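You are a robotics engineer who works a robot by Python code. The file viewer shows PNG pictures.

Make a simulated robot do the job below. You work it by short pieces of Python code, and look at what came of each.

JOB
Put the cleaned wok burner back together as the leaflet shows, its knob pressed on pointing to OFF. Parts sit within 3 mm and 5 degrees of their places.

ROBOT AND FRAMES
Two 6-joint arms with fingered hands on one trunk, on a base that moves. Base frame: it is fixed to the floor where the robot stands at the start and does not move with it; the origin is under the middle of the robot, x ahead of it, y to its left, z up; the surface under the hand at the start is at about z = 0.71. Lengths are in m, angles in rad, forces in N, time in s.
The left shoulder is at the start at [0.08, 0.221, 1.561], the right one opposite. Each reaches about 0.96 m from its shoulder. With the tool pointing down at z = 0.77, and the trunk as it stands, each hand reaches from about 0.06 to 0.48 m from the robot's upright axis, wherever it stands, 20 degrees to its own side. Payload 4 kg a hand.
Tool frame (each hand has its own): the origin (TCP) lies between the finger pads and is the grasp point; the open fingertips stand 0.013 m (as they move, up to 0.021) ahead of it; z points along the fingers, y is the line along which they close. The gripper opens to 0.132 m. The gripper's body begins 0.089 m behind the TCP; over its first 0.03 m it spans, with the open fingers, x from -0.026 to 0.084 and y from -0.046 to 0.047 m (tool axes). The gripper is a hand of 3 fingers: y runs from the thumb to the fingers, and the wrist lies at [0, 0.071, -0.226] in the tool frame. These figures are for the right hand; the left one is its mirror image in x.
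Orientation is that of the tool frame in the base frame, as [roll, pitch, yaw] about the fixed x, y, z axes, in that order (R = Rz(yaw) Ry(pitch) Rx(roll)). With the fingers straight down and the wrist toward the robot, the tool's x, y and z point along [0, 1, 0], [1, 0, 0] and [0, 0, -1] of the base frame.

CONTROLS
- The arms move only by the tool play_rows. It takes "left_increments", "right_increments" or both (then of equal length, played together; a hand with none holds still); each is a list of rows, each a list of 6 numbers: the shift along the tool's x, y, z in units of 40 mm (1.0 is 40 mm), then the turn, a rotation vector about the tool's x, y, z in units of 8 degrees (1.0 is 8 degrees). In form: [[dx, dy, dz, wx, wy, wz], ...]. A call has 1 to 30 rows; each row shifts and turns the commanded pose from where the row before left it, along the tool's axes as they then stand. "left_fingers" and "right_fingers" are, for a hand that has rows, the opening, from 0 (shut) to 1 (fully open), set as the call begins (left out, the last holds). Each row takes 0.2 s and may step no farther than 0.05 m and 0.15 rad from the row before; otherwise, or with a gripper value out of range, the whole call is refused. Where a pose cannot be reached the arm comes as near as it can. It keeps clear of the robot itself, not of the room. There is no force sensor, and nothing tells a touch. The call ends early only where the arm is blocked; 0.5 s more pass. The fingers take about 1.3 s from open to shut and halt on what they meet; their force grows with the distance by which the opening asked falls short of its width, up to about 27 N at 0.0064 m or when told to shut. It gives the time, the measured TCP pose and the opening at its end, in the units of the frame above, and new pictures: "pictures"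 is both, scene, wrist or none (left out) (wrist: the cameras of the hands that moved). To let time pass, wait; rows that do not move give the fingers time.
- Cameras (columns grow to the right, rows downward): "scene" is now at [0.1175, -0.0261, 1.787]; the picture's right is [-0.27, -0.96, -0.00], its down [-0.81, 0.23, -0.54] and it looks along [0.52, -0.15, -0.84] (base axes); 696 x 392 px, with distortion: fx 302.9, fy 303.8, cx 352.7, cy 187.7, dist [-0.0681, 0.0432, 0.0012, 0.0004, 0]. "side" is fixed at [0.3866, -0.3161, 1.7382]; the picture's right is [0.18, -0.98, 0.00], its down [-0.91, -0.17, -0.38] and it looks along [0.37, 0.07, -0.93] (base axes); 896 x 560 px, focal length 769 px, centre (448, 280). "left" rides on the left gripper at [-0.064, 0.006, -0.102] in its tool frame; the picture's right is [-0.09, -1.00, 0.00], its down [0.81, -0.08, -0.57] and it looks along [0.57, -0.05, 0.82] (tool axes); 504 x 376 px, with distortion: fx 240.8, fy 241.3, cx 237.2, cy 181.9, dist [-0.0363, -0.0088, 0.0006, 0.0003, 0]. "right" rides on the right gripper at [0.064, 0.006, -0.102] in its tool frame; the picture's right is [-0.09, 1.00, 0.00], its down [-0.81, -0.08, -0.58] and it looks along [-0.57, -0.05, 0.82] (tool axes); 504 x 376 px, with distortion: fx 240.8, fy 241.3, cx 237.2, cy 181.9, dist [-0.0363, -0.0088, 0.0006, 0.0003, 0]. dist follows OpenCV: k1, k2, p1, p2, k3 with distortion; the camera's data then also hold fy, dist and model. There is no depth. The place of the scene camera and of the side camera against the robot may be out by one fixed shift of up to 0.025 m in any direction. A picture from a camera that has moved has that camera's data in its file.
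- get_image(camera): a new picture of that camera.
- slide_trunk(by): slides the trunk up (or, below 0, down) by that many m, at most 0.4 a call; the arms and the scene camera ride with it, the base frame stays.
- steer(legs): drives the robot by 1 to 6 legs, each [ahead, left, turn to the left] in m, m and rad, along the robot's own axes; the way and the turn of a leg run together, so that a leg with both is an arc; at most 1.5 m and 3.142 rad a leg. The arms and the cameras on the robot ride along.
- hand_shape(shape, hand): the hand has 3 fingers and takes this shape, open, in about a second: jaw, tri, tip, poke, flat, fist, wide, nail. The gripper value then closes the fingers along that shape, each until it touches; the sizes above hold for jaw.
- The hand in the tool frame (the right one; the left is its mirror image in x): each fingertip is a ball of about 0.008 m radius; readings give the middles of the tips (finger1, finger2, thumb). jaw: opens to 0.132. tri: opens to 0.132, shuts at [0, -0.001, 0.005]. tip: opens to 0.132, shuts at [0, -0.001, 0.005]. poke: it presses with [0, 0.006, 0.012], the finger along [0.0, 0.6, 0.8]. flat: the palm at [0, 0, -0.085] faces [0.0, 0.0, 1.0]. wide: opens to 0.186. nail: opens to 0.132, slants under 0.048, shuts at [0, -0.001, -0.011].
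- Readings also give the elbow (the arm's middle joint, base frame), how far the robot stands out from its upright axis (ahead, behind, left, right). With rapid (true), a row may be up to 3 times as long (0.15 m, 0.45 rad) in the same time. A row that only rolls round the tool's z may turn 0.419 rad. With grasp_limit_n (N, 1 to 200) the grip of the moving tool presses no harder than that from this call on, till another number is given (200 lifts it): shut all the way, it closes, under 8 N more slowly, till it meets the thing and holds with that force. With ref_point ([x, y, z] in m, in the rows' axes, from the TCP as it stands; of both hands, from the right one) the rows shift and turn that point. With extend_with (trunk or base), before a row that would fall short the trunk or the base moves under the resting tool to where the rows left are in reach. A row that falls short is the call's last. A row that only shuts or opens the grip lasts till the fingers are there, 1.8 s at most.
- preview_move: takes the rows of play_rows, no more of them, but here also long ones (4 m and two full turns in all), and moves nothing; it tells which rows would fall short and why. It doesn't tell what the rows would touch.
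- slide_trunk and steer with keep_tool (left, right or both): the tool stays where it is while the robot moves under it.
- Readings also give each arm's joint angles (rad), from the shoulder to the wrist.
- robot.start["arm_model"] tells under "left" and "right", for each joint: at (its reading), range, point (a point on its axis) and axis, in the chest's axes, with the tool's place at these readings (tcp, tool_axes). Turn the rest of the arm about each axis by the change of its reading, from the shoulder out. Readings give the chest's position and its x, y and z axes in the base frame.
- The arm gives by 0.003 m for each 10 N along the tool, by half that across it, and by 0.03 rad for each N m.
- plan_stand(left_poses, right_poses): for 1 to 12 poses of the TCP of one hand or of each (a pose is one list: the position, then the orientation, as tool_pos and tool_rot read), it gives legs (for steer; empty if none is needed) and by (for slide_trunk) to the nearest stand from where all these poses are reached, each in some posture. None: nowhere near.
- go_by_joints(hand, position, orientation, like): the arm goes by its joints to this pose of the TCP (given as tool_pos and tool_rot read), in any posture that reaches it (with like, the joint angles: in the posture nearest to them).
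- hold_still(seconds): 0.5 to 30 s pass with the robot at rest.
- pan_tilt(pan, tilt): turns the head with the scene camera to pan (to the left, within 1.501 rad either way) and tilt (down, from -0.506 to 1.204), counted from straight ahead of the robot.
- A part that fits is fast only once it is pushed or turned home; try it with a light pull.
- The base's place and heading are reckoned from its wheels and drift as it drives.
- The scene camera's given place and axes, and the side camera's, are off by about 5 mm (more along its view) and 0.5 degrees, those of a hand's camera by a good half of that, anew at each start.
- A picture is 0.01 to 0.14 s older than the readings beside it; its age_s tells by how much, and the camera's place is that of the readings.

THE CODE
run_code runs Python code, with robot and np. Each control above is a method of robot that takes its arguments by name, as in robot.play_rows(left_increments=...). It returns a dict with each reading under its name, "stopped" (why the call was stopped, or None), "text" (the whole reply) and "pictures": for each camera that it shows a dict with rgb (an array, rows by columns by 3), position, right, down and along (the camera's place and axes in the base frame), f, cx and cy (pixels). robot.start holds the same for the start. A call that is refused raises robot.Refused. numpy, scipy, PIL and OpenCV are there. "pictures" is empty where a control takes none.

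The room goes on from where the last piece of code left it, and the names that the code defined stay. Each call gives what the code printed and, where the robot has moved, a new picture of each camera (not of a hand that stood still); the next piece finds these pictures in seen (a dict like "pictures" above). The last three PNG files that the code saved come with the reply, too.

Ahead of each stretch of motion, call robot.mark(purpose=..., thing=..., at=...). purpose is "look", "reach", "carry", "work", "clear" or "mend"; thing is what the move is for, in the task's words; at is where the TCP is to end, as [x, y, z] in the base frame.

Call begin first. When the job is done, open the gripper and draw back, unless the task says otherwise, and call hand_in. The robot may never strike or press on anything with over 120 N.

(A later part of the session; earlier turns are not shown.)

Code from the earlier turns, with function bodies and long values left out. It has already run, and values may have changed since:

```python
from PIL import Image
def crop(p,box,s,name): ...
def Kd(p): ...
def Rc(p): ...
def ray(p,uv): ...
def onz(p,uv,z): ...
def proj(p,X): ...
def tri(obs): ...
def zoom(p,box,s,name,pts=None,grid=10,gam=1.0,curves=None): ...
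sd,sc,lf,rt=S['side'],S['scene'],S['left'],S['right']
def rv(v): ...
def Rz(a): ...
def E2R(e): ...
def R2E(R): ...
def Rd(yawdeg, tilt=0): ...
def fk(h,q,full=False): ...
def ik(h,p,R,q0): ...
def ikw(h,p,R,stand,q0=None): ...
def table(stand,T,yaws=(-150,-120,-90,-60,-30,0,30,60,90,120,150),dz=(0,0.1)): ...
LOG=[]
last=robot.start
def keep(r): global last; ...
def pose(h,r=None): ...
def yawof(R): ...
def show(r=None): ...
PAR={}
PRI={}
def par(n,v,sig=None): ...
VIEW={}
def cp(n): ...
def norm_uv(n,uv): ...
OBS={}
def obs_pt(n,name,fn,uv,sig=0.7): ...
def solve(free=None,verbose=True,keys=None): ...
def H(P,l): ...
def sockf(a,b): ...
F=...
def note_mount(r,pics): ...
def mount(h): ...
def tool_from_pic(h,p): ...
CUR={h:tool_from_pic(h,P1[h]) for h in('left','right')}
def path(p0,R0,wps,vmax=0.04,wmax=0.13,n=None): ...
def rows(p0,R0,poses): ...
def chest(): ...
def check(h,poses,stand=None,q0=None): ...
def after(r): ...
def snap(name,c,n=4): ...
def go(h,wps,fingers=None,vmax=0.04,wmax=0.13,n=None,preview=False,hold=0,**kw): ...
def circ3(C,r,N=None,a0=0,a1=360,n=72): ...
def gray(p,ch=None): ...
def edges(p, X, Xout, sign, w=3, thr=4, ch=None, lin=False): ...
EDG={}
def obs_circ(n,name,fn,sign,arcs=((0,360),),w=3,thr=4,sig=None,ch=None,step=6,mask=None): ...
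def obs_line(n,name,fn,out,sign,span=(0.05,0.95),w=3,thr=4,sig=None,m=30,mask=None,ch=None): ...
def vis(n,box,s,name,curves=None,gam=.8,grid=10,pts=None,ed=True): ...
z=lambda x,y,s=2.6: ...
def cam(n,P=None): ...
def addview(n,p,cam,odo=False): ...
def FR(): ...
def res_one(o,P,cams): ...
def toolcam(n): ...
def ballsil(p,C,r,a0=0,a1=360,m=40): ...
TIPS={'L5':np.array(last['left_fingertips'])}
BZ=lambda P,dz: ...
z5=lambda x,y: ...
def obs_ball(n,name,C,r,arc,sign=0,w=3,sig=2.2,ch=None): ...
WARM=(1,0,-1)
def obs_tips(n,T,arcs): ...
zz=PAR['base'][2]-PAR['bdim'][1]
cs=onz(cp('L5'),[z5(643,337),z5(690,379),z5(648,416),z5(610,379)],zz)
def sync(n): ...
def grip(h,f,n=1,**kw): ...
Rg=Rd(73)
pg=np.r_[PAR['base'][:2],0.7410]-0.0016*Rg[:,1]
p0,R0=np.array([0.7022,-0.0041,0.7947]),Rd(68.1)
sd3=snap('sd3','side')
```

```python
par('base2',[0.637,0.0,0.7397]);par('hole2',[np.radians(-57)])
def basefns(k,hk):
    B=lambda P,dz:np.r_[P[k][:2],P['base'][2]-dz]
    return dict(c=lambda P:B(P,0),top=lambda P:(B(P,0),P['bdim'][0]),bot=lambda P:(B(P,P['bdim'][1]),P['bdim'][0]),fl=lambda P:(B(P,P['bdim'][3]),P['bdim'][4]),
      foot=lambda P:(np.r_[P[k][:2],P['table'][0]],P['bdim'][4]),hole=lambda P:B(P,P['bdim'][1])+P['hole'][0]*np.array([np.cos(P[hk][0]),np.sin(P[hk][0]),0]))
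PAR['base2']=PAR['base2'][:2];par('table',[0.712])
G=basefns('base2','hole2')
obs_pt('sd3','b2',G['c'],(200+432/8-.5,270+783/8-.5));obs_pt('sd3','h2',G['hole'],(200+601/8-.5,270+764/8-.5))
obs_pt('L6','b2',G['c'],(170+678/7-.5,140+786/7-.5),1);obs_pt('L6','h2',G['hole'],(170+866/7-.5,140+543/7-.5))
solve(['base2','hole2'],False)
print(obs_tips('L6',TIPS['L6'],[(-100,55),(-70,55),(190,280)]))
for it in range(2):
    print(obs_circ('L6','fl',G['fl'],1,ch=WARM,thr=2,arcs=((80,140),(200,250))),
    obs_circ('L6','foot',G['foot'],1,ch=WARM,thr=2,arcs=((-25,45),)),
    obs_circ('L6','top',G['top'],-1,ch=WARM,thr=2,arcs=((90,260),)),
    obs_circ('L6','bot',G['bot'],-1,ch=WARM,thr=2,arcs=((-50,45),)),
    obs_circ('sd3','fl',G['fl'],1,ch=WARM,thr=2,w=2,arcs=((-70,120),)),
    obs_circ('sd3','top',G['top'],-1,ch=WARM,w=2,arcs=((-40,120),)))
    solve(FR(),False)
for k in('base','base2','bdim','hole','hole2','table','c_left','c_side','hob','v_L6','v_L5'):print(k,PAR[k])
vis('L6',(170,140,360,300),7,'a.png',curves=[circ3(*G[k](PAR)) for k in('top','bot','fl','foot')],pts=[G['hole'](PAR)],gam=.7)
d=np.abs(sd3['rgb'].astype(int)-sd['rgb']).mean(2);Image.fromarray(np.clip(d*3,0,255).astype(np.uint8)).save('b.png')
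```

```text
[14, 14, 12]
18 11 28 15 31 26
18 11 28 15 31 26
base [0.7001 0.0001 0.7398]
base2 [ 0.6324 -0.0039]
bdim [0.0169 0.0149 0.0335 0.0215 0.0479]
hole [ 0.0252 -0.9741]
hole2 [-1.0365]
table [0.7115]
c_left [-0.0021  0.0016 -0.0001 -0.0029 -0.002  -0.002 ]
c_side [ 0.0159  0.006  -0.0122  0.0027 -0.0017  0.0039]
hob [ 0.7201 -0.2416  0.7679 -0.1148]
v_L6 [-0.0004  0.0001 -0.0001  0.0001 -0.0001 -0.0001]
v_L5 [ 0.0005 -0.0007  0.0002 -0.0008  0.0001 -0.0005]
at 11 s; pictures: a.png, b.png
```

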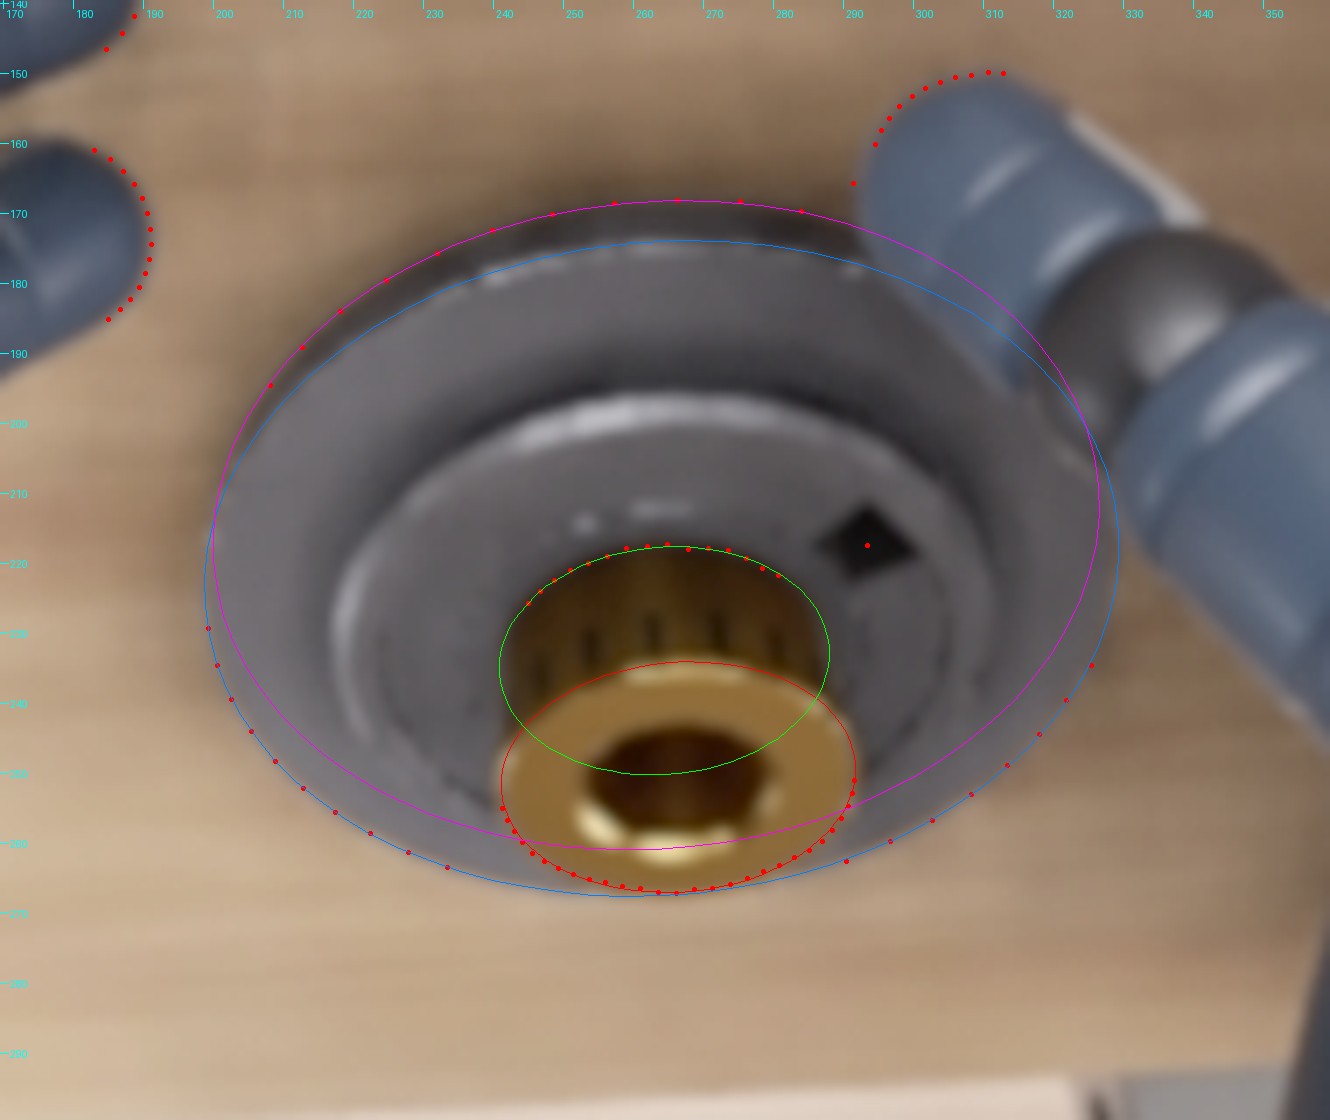

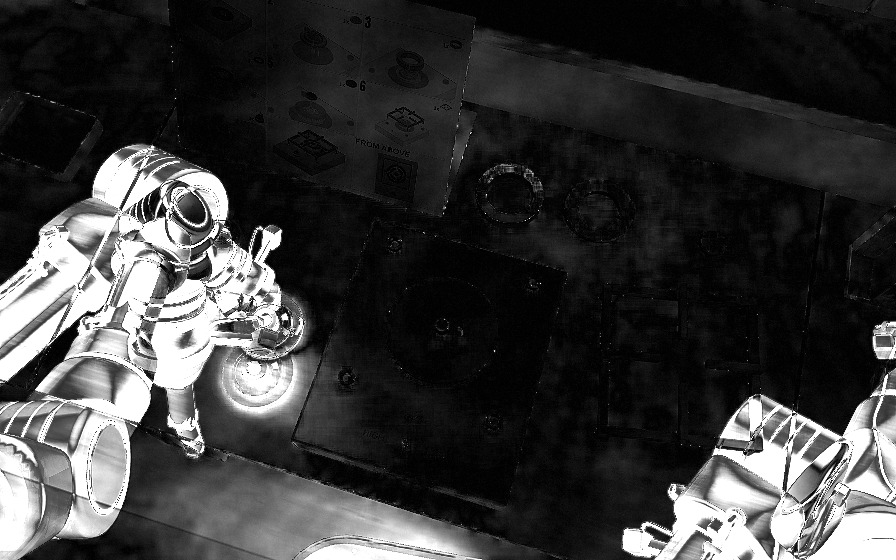

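```python
sync('L6')
Rg=Rd(73);pg=np.r_[PAR['base2'],0.7410]-0.0016*Rg[:,1]
robot.mark(purpose='mend',thing='burner base',at=pg.tolist())
go('left',[([0.68,-0.002,0.762],Rg),(pg+[0,0,0.018],Rg)],vmax=0.025)
p=snap('L7','left');TIPS['L7']=np.array(last['left_fingertips'])
vis('L7',(130,30,370,240),5,'a.png',curves=[circ3(*G[k](PAR)) for k in('top','bot','fl')],pts=[G['hole'](PAR)])
```

```text
left t 12.9 at [ 0.6311 -0.005   0.7576] yaw 72.94 z [ 0.0022 -0.0025 -1.    ] err mm [-0.8  0.5 -1.4] w 0.0531
at 13 s; pictures: scene, left, side, a.png
```

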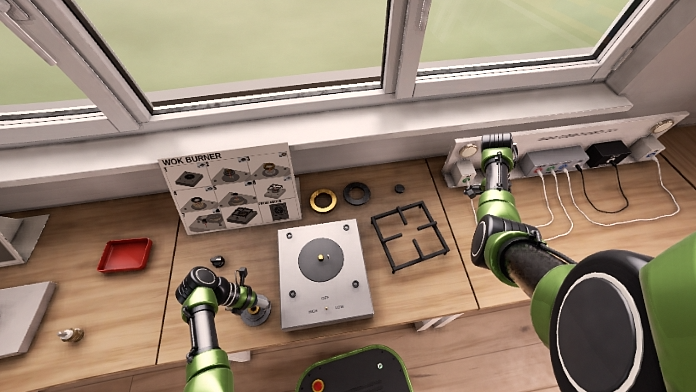

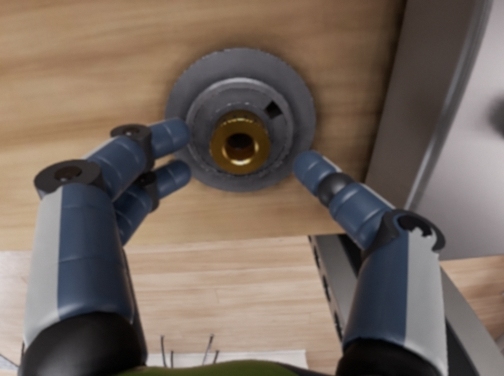

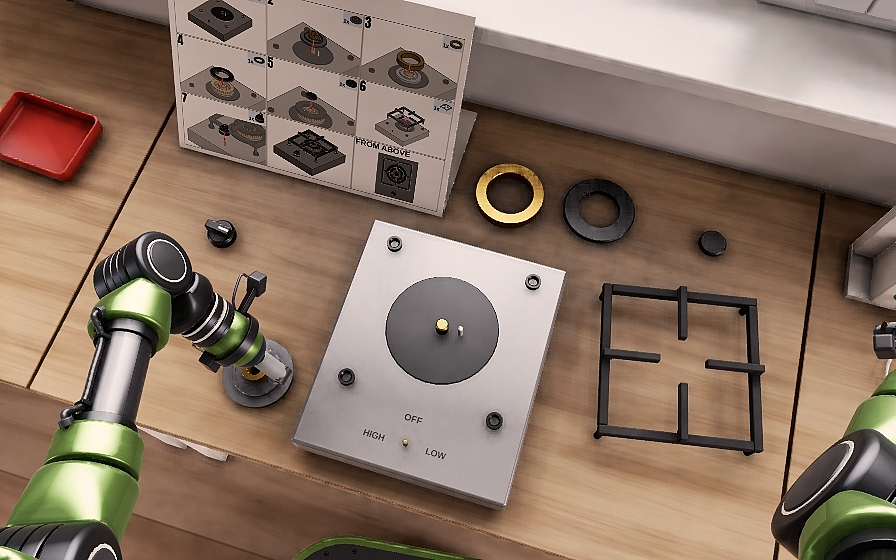

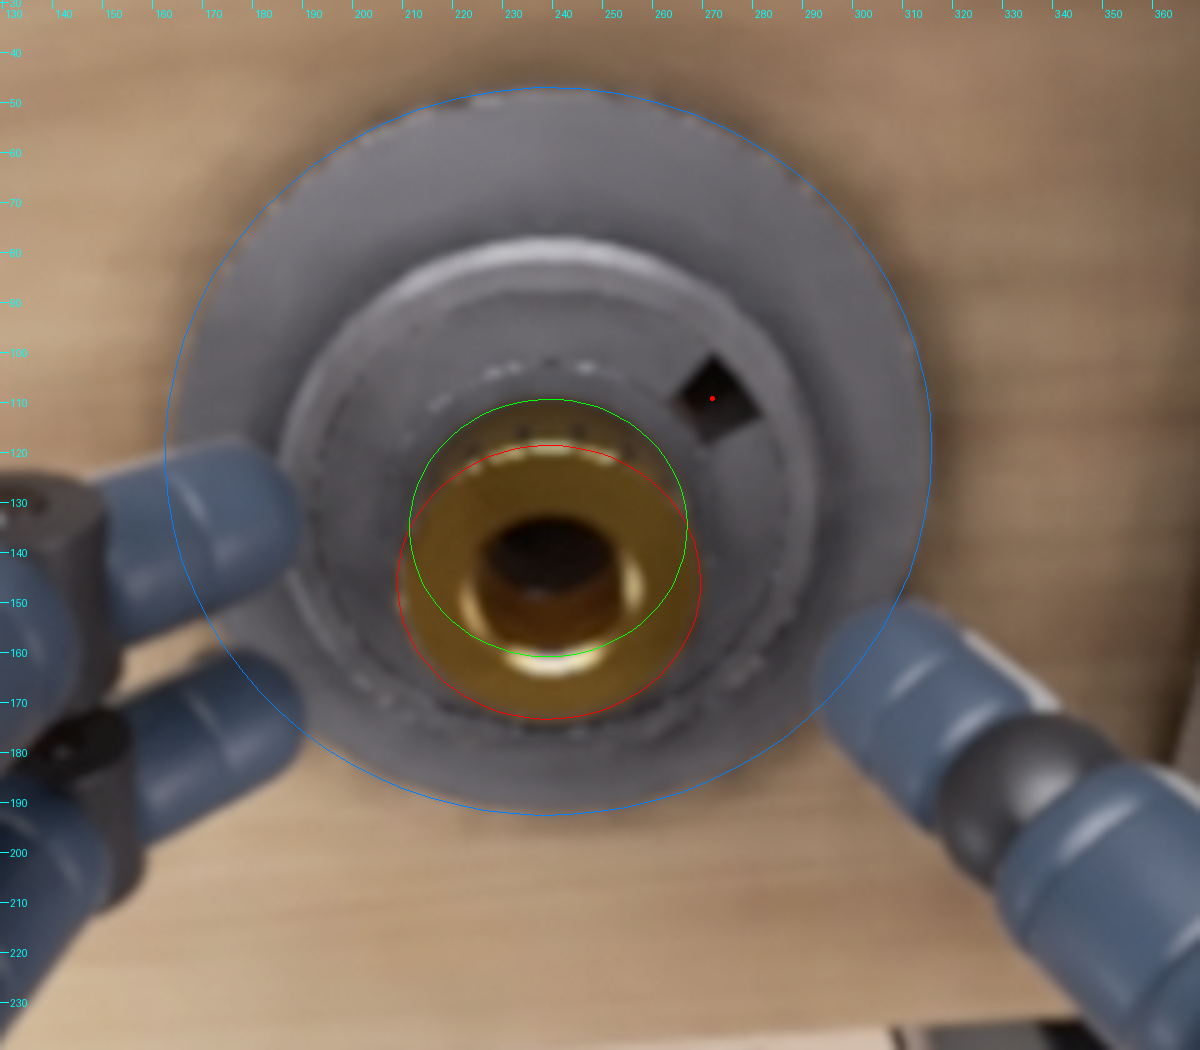

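```python
obs_pt('L7','h2',G['hole'],(130+716/5-.5,30+402/5-.5))
obs_circ('L7','fl',G['fl'],1,ch=WARM,thr=2,arcs=((-100,60),(140,200)));obs_circ('L7','top',G['top'],-1,ch=WARM,thr=2,arcs=((70,260),))
solve(FR(),False);print(sync('L7'),PAR['base2'],PAR['base'],PAR['v_L7'])
pg=np.r_[PAR['base2'],0.7410]-0.0016*Rg[:,1]
robot.mark(purpose='reach',thing='burner base',at=pg.tolist())
go('left',[(pg,Rg)],vmax=0.01)
p=snap('L8','left')
vis('L8',(130,30,370,240),5,'a.png',curves=[circ3(*G[k](PAR)) for k in('top','bot','fl')],pts=[G['hole'](PAR)])
```

```text
(array([ 0.6312, -0.0049,  0.7581]), array([[-0.956 ,  0.2933,  0.0019],
       [ 0.2933,  0.956 , -0.002 ],
       [-0.0024, -0.0014, -1.    ]])) [ 0.6323 -0.0039] [0.7    0.0001 0.7396] [0.0002 0.     0.0004 0.0005 0.0003 0.0001]
left t 14.1 at [ 0.631  -0.0035  0.7408] yaw 72.93 z [ 0.0018 -0.001  -1.    ] err mm [-0.8  1.9 -0.2] w 0.0531
at 14 s; pictures: scene, left, side, a.png
```

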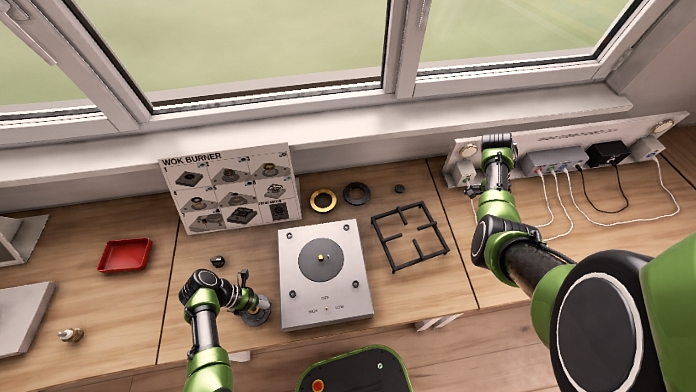

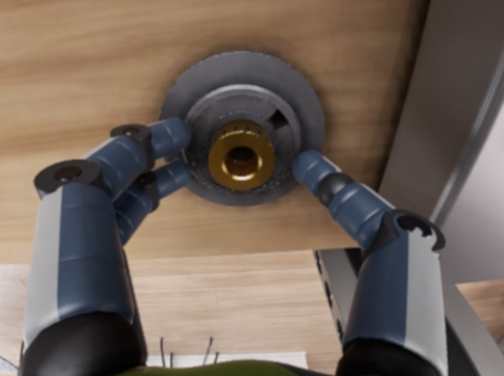

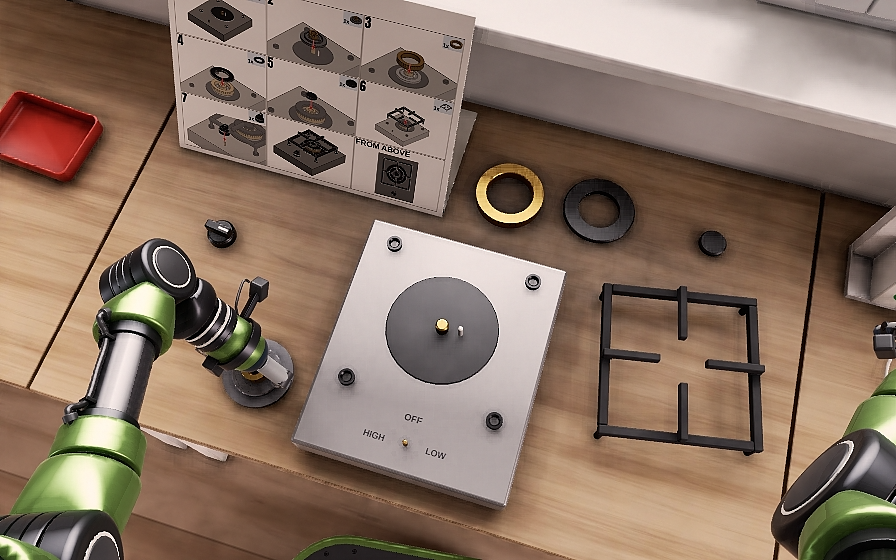

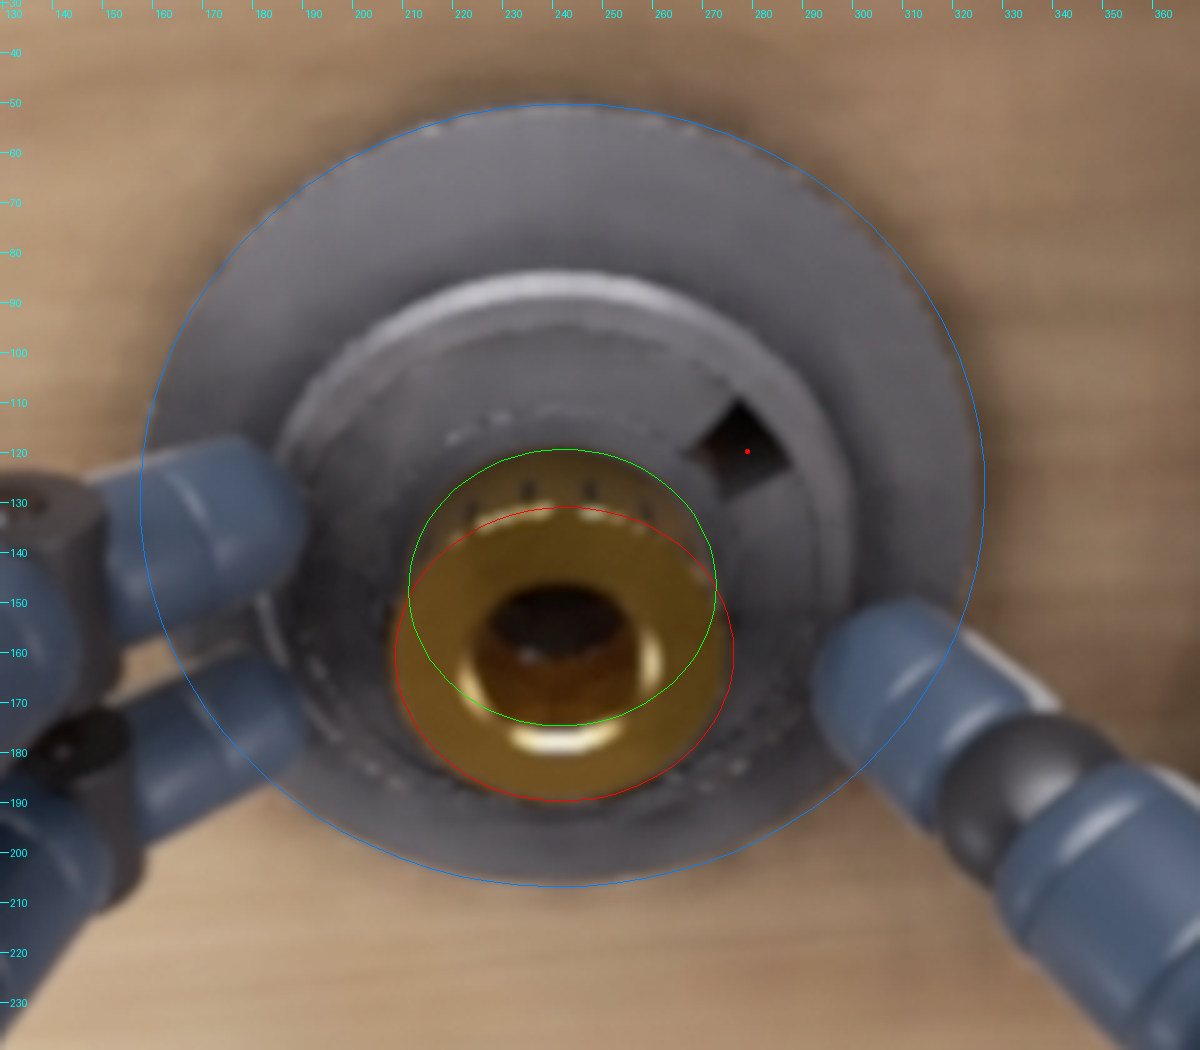

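```python
obs_circ('L8','fl',G['fl'],1,ch=WARM,thr=2,arcs=((-90,50),(150,190)));obs_circ('L8','top',G['top'],-1,ch=WARM,thr=2,arcs=((70,260),))
grip('left',0,grasp_limit_n=18)
p=snap('L9','left')
vis('L9',(130,30,370,240),5,'a.png',curves=[circ3(*G[k](PAR)) for k in('top','bot','fl')],pts=[G['hole'](PAR)])
```

```text
t 15.9 w 0.0256 tips [[-0.0115, 0.0213, 0.0049], [0.0128, 0.02, 0.005], [-0.0007, -0.0215, 0.0033]] at [ 0.631  -0.0036  0.7406]
at 16 s; pictures: scene, left, side, a.png
```

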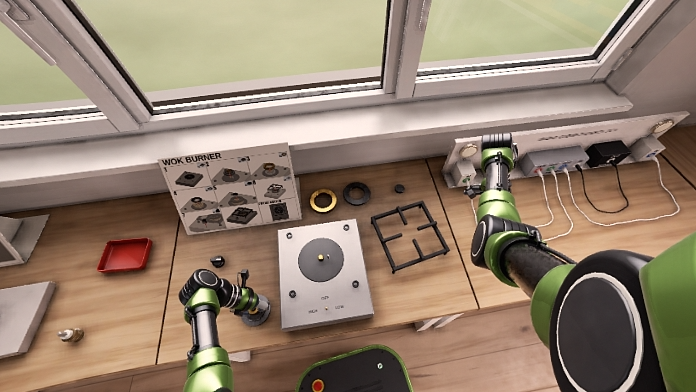

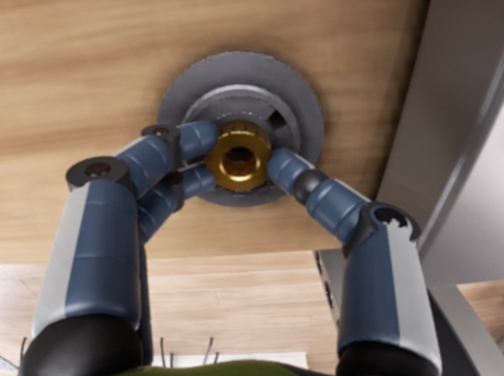

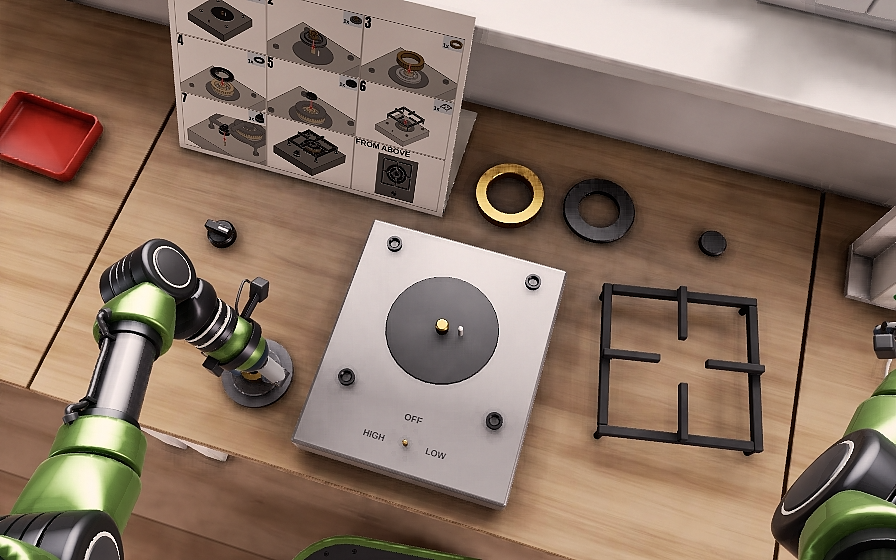

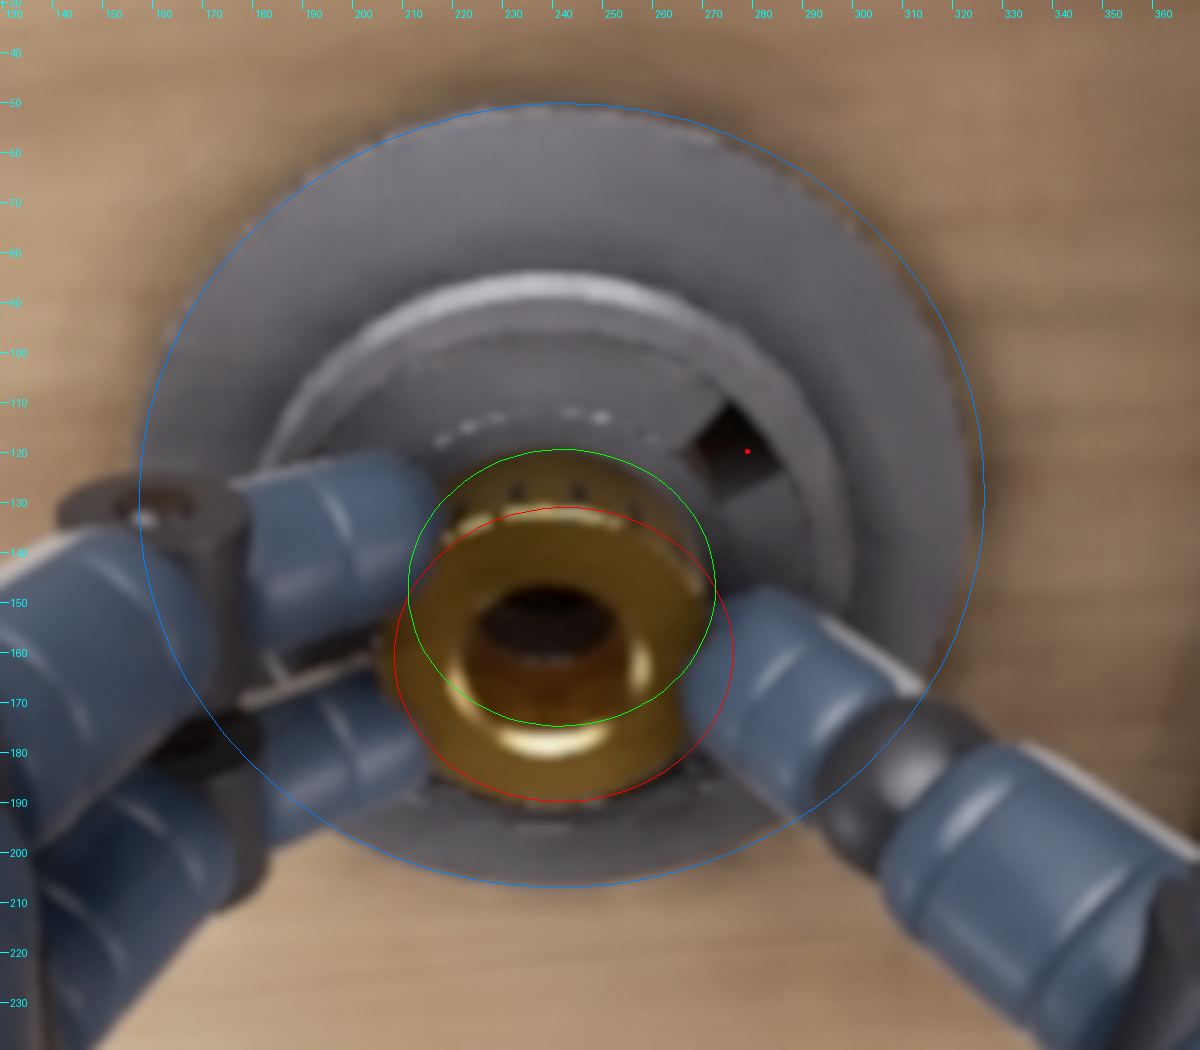

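```python
solve(FR(),False)
hy=np.degrees(PAR['hob'][3]);print(PAR['hob'],np.degrees(PAR['hole2']),PAR['v_L8'])
sync('L8');p0,R0=CUR['left']
yw=yawof(R0)+(hy-90-np.degrees(PAR['hole2'][0]));Rp=Rd(yw);print(yw)
pp=np.r_[PAR['hob'][:2],0.836]-0.002*Rp[:,1]
robot.mark(purpose='carry',thing='burner base',at=[pp[0],pp[1],0.798])
go('left',[(p0+[0,0,0.03],R0),(p0+[0.008,-0.02,0.085],Rd(68)),([0.69,-0.16,0.85],Rd(48)),(pp,Rp)],vmax=0.03)
p=snap('L10','left');sd4=snap('sd4','side')
vis('L10',(110,0,380,240),5,'a.png',curves=[circ3(*F['disc'](PAR))],pts=[F['jet'](PAR),F['ign'](PAR)])
```

```text
[ 0.72   -0.2417  0.7675 -0.115 ] [-60.1418] [ 0.0001 -0.0004  0.0002 -0.0003  0.0005  0.0002]
36.487096443558904
left t 19.0 at [ 0.7191 -0.2436  0.8357] yaw 36.64 z [-0.0033  0.0066 -1.    ] err mm [ 0.6 -0.6 -0.3] w 0.0256
at 19 s; pictures: scene, left, side, a.png
```

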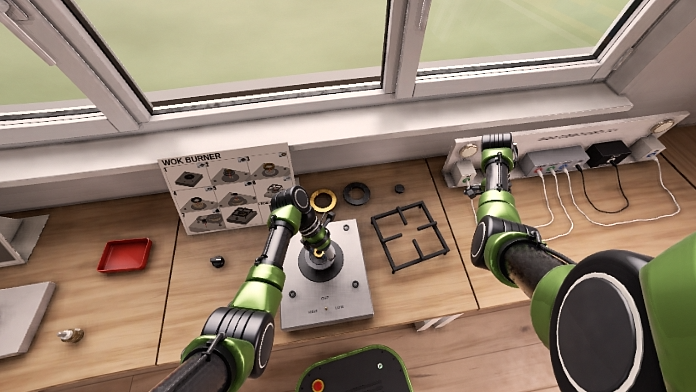

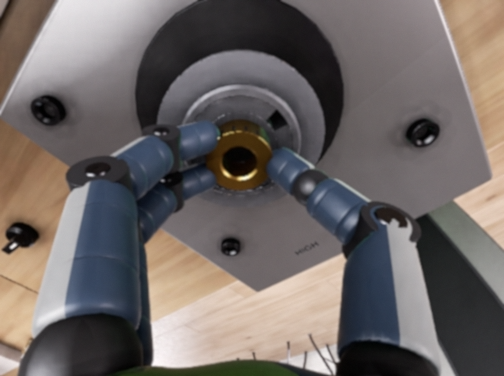

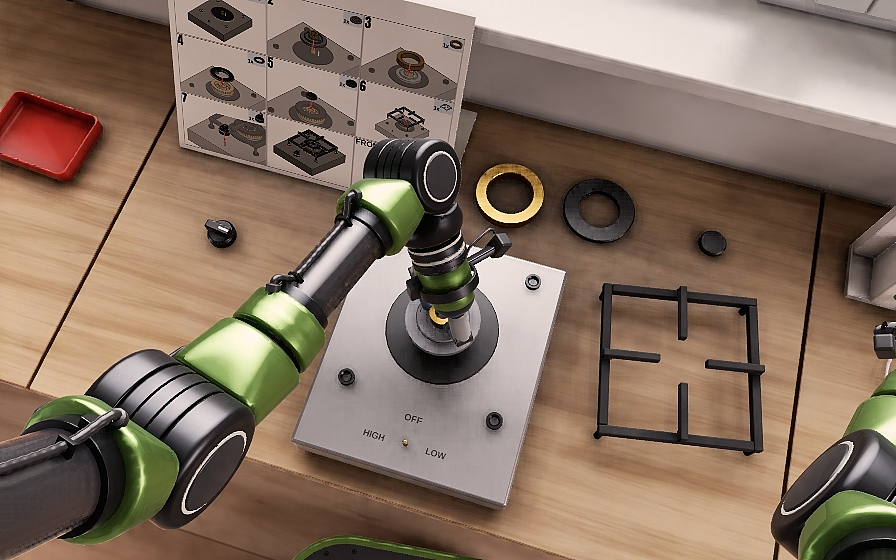

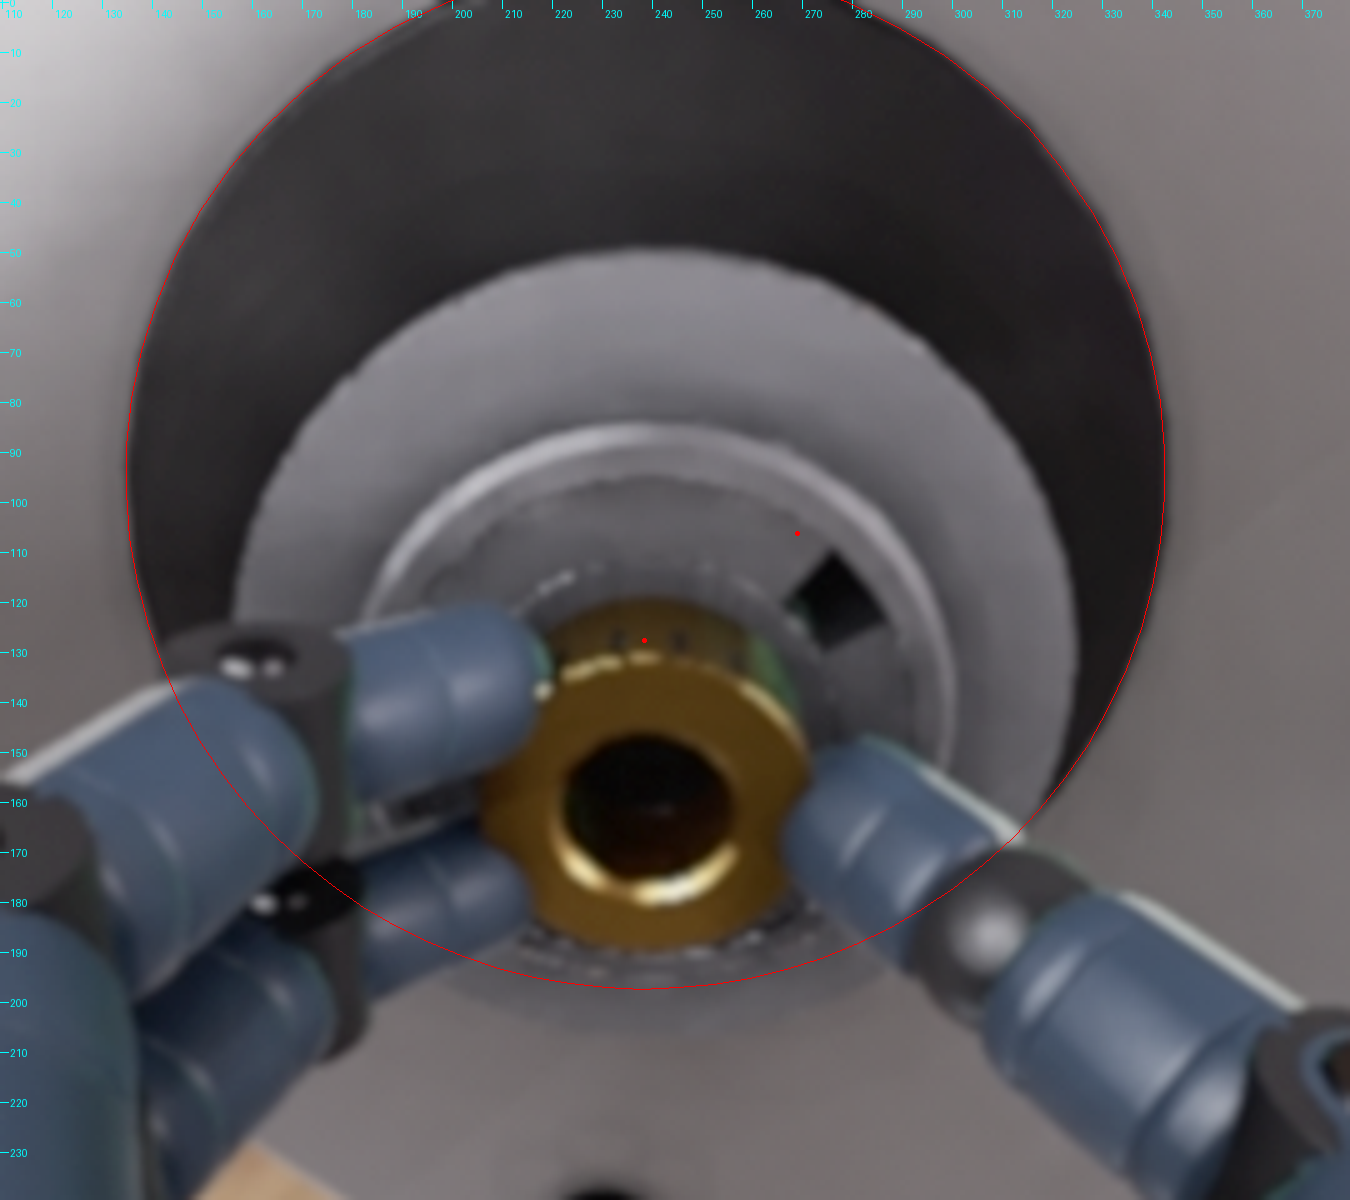

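```python
def heldfns(k):
    def T(P):
        x=P[k];R=rv([x[3],x[4],0])@Rz(x[5]);return x[:3],R
    def B(P,l): c,R=T(P);return c+R@np.array(l,float)
    N=lambda P:T(P)[1][:,2]
    return dict(c=lambda P:B(P,[0,0,0]),top=lambda P:(B(P,[0,0,0]),P['bdim'][0],N(P)),bot=lambda P:(B(P,[0,0,-P['bdim'][1]]),P['bdim'][0],N(P)),fl=lambda P:(B(P,[0,0,-P['bdim'][3]]),P['bdim'][4],N(P)),
      foot=lambda P:(B(P,[0,0,P['table'][0]-P['base'][2]]),P['bdim'][4],N(P)),hole=lambda P:B(P,[P['hole'][0],0,-P['bdim'][1]]),B=B)
par('hb1',[0.7205,-0.2422,0.8347,0,0,np.radians(-96.6)],[.01,.01,.003,.03,.03,.2]);HB=heldfns('hb1')
for k,uv in dict(sFL=(47.5,109.5),sNR=(423,132.5),sNL=(230.5,246),cNL=(258.3,291.5)).items(): obs_pt('L10',k,F[k],uv,1.2)
obs_pt('L10','hole',HB['hole'],(110+835/5-.5,603/5-.5),.6)
for it in range(2):
    print(obs_circ('L10','disc',F['disc'],1,arcs=((-160,30),),mask=lambda u,v:v<150 and not(u<160 and v>120)),
    obs_circ('L10','fl',HB['fl'],-1,arcs=((-150,25),)),obs_circ('L10','bot',HB['bot'],-1,ch=WARM,thr=2,arcs=((-85,-25),)),obs_circ('L10','top',HB['top'],-1,ch=WARM,thr=2,arcs=((95,165),)),
    obs_circ('sd4','foot',HB['foot'],0,arcs=((140,200),),w=1.5) if False else 0,
    obs_circ('sd4','fl',HB['fl'],-1,arcs=((-110,-50),(85,135)),w=2),obs_circ('sd4','disc',F['disc'],1,arcs=((80,310),),w=2))
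    solve(FR(),False)
print(PAR['hb1'],np.degrees(PAR['hb1'][5]),PAR['hob'],np.degrees(PAR['hob'][3]),PAR['v_L10'])
print('foot centre - jet',(HB['foot'](PAR)[0]-F['jet'](PAR))*1000,' hole-ign',(HB['hole'](PAR)-F['ign'](PAR))*1000)
vis('L10',(110,0,380,240),5,'a.png',curves=[circ3(*HB[k](PAR)) for k in('top','bot','fl')]+[circ3(*F['disc'](PAR))],pts=[HB['hole'](PAR)])
vis('sd4',(380,265,505,390),9,'b.png',curves=[circ3(*HB[k](PAR)) for k in('top','fl','foot')]+[circ3(*F['disc'](PAR))],pts=[HB['hole'](PAR)])
vis('L4',(250,45,330,115),14,'c.png',curves=[circ3(H(PAR,[0,0,0]),0.0085),circ3(F['jet'](PAR),0.0065),circ3(H(PAR,[0,-PAR['ign'][0],0]),0.003),circ3(F['ign'](PAR),0.003)],ed=False,gam=.6)
```

```text
23 23 9 11 0 18 38
22 29 10 11 0 18 38
[ 0.7213 -0.2433  0.8343  0.0018  0.0299 -1.6905] -96.85575243312502 [ 0.7201 -0.2418  0.7675 -0.1148] -6.576377709717647 [-0.0001  0.0002 -0.0002  0.0003 -0.0004 -0.0006]
foot centre - jet [ 0.364  -1.3719 20.5554]  hole-ign [ 0.6105 -1.6385 27.6525]
at 19 s; pictures: a.png, b.png, c.png
```

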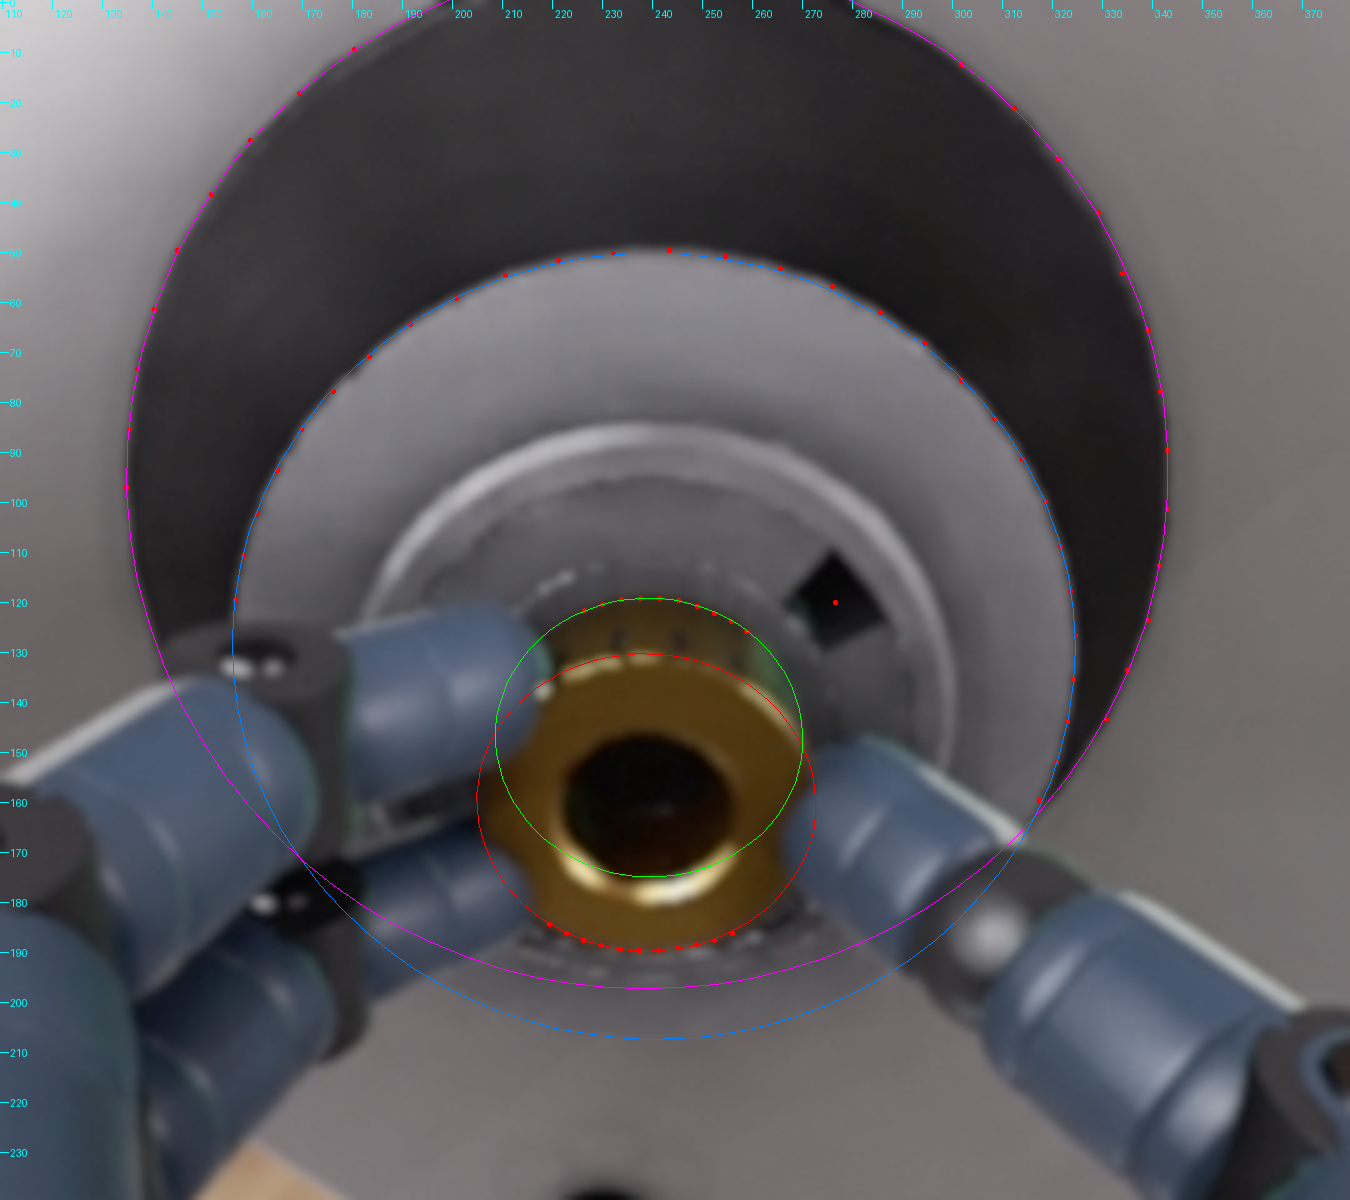

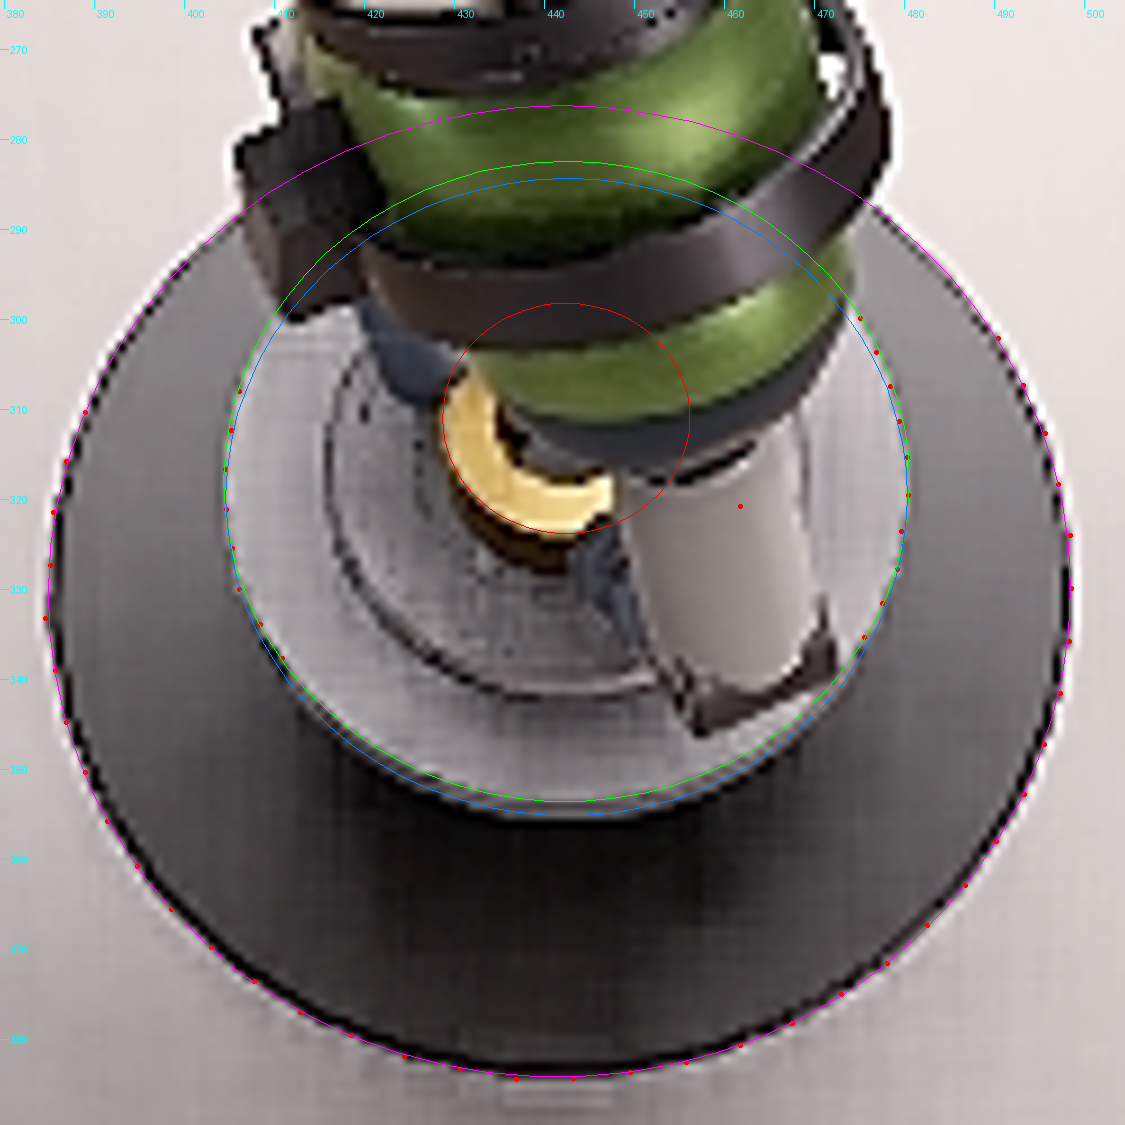

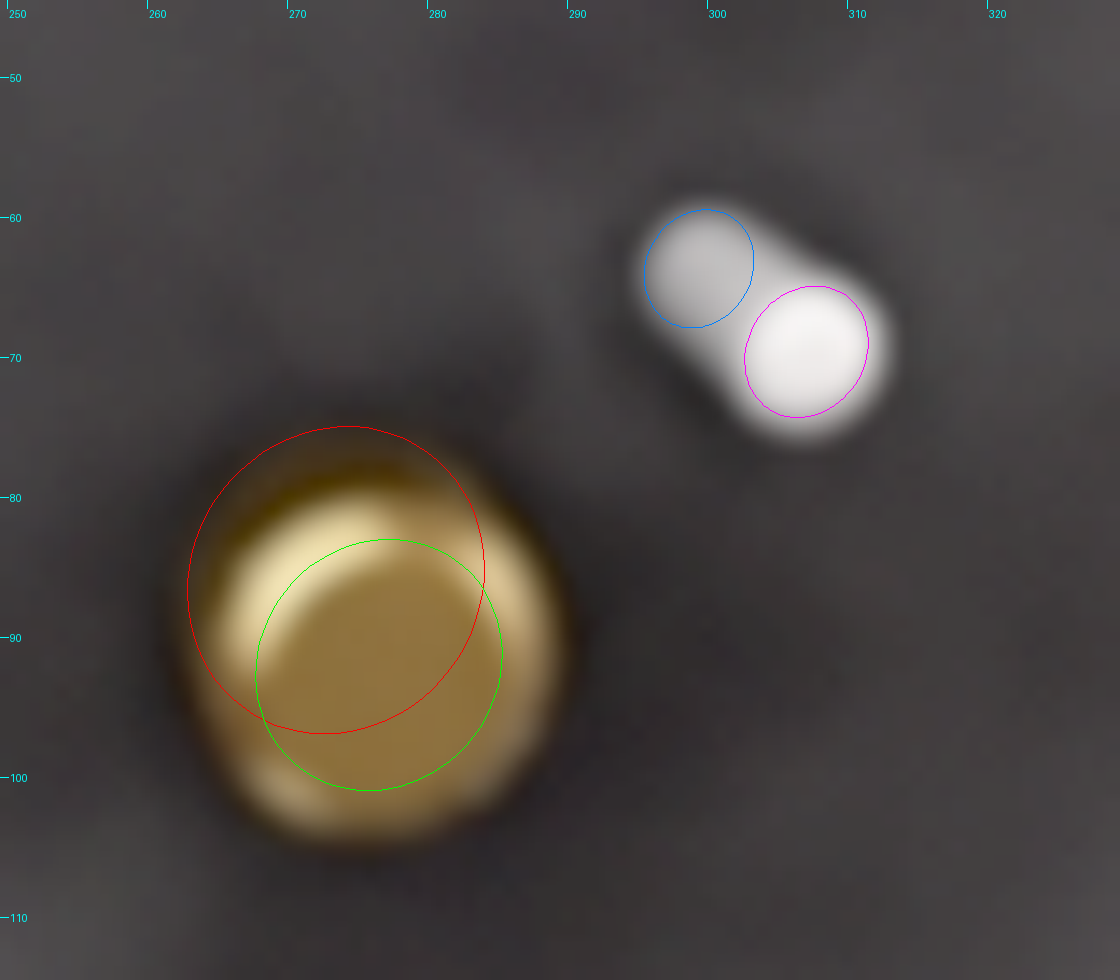

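```python
def move_obj(h,c_now,R_fix,c_to,**kw):
    p,R=CUR[h];return go(h,[(np.array(c_to)+R_fix@(p-c_now),R_fix@R)],**kw)
sync('L10');c=HB['foot'](PAR)[0];x=PAR['hb1']
Rf=rv([-0.6*x[3],-0.6*x[4],0])@Rz(PAR['hob'][3]-np.pi/2-x[5])
move_obj('left',c,Rf,np.r_[PAR['hob'][:2],0.795],vmax=0.008)
def fit_held_base(k,ln,sn,guess,hole_uv=None):
    snap(ln,'left');snap(sn,'side')
    par(k,guess,[.01,.01,.003,.03,.03,.2]);HB=heldfns(k)
    for it in range(3):
        c=[obs_circ(ln,'disc',F['disc'],1,arcs=((-160,30),),mask=lambda u,v:v<150 and not(u<160 and v>120)),
        obs_circ(ln,'fl',HB['fl'],-1,arcs=((-150,25),),w=4 if it==0 else 3),obs_circ(ln,'bot',HB['bot'],-1,ch=WARM,thr=2,arcs=((-85,-25),)),obs_circ(ln,'top',HB['top'],-1,ch=WARM,thr=2,arcs=((95,165),)),
        obs_circ(sn,'fl',HB['fl'],-1,arcs=((-110,-50),(85,135)),w=2),obs_circ(sn,'top',HB['top'],-1,arcs=((95,185),),w=2)]
        solve([k,'v_'+ln],False,keys=lambda q:q[0] in(ln,sn))
    print(c,PAR[k],PAR['v_'+ln]);print('foot centre - hob',(HB['foot'](PAR)[0]-PAR['hob'][:3])*1000)
    vis(ln,(110,0,380,240),5,'a.png',curves=[circ3(*HB[k](PAR)) for k in('top','bot','fl')]+[circ3(*F['disc'](PAR))],pts=[HB['hole'](PAR),F['ign'](PAR)])
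    return HB
HB=fit_held_base('hb2','L11','sd5',[0.7204,-0.2418,0.823,0,0.012,np.radians(-96.6)])
```

```text
left t 19.9 at [ 0.7178 -0.2426  0.8241] yaw 37.07 z [ 0.0181  0.002  -0.9998] err mm [-0.4 -0.7 -0.1] w 0.0256
[21, 29, 10, 11, 18, 15] [ 0.7204 -0.2427  0.8237  0.0032  0.0105 -1.686 ] [ 0.0003  0.0001  0.0006 -0.0004 -0.0008 -0.0001]
foot centre - hob [-0.0206 -0.7976 28.052 ]
at 20 s; pictures: scene, left, side, a.png
```

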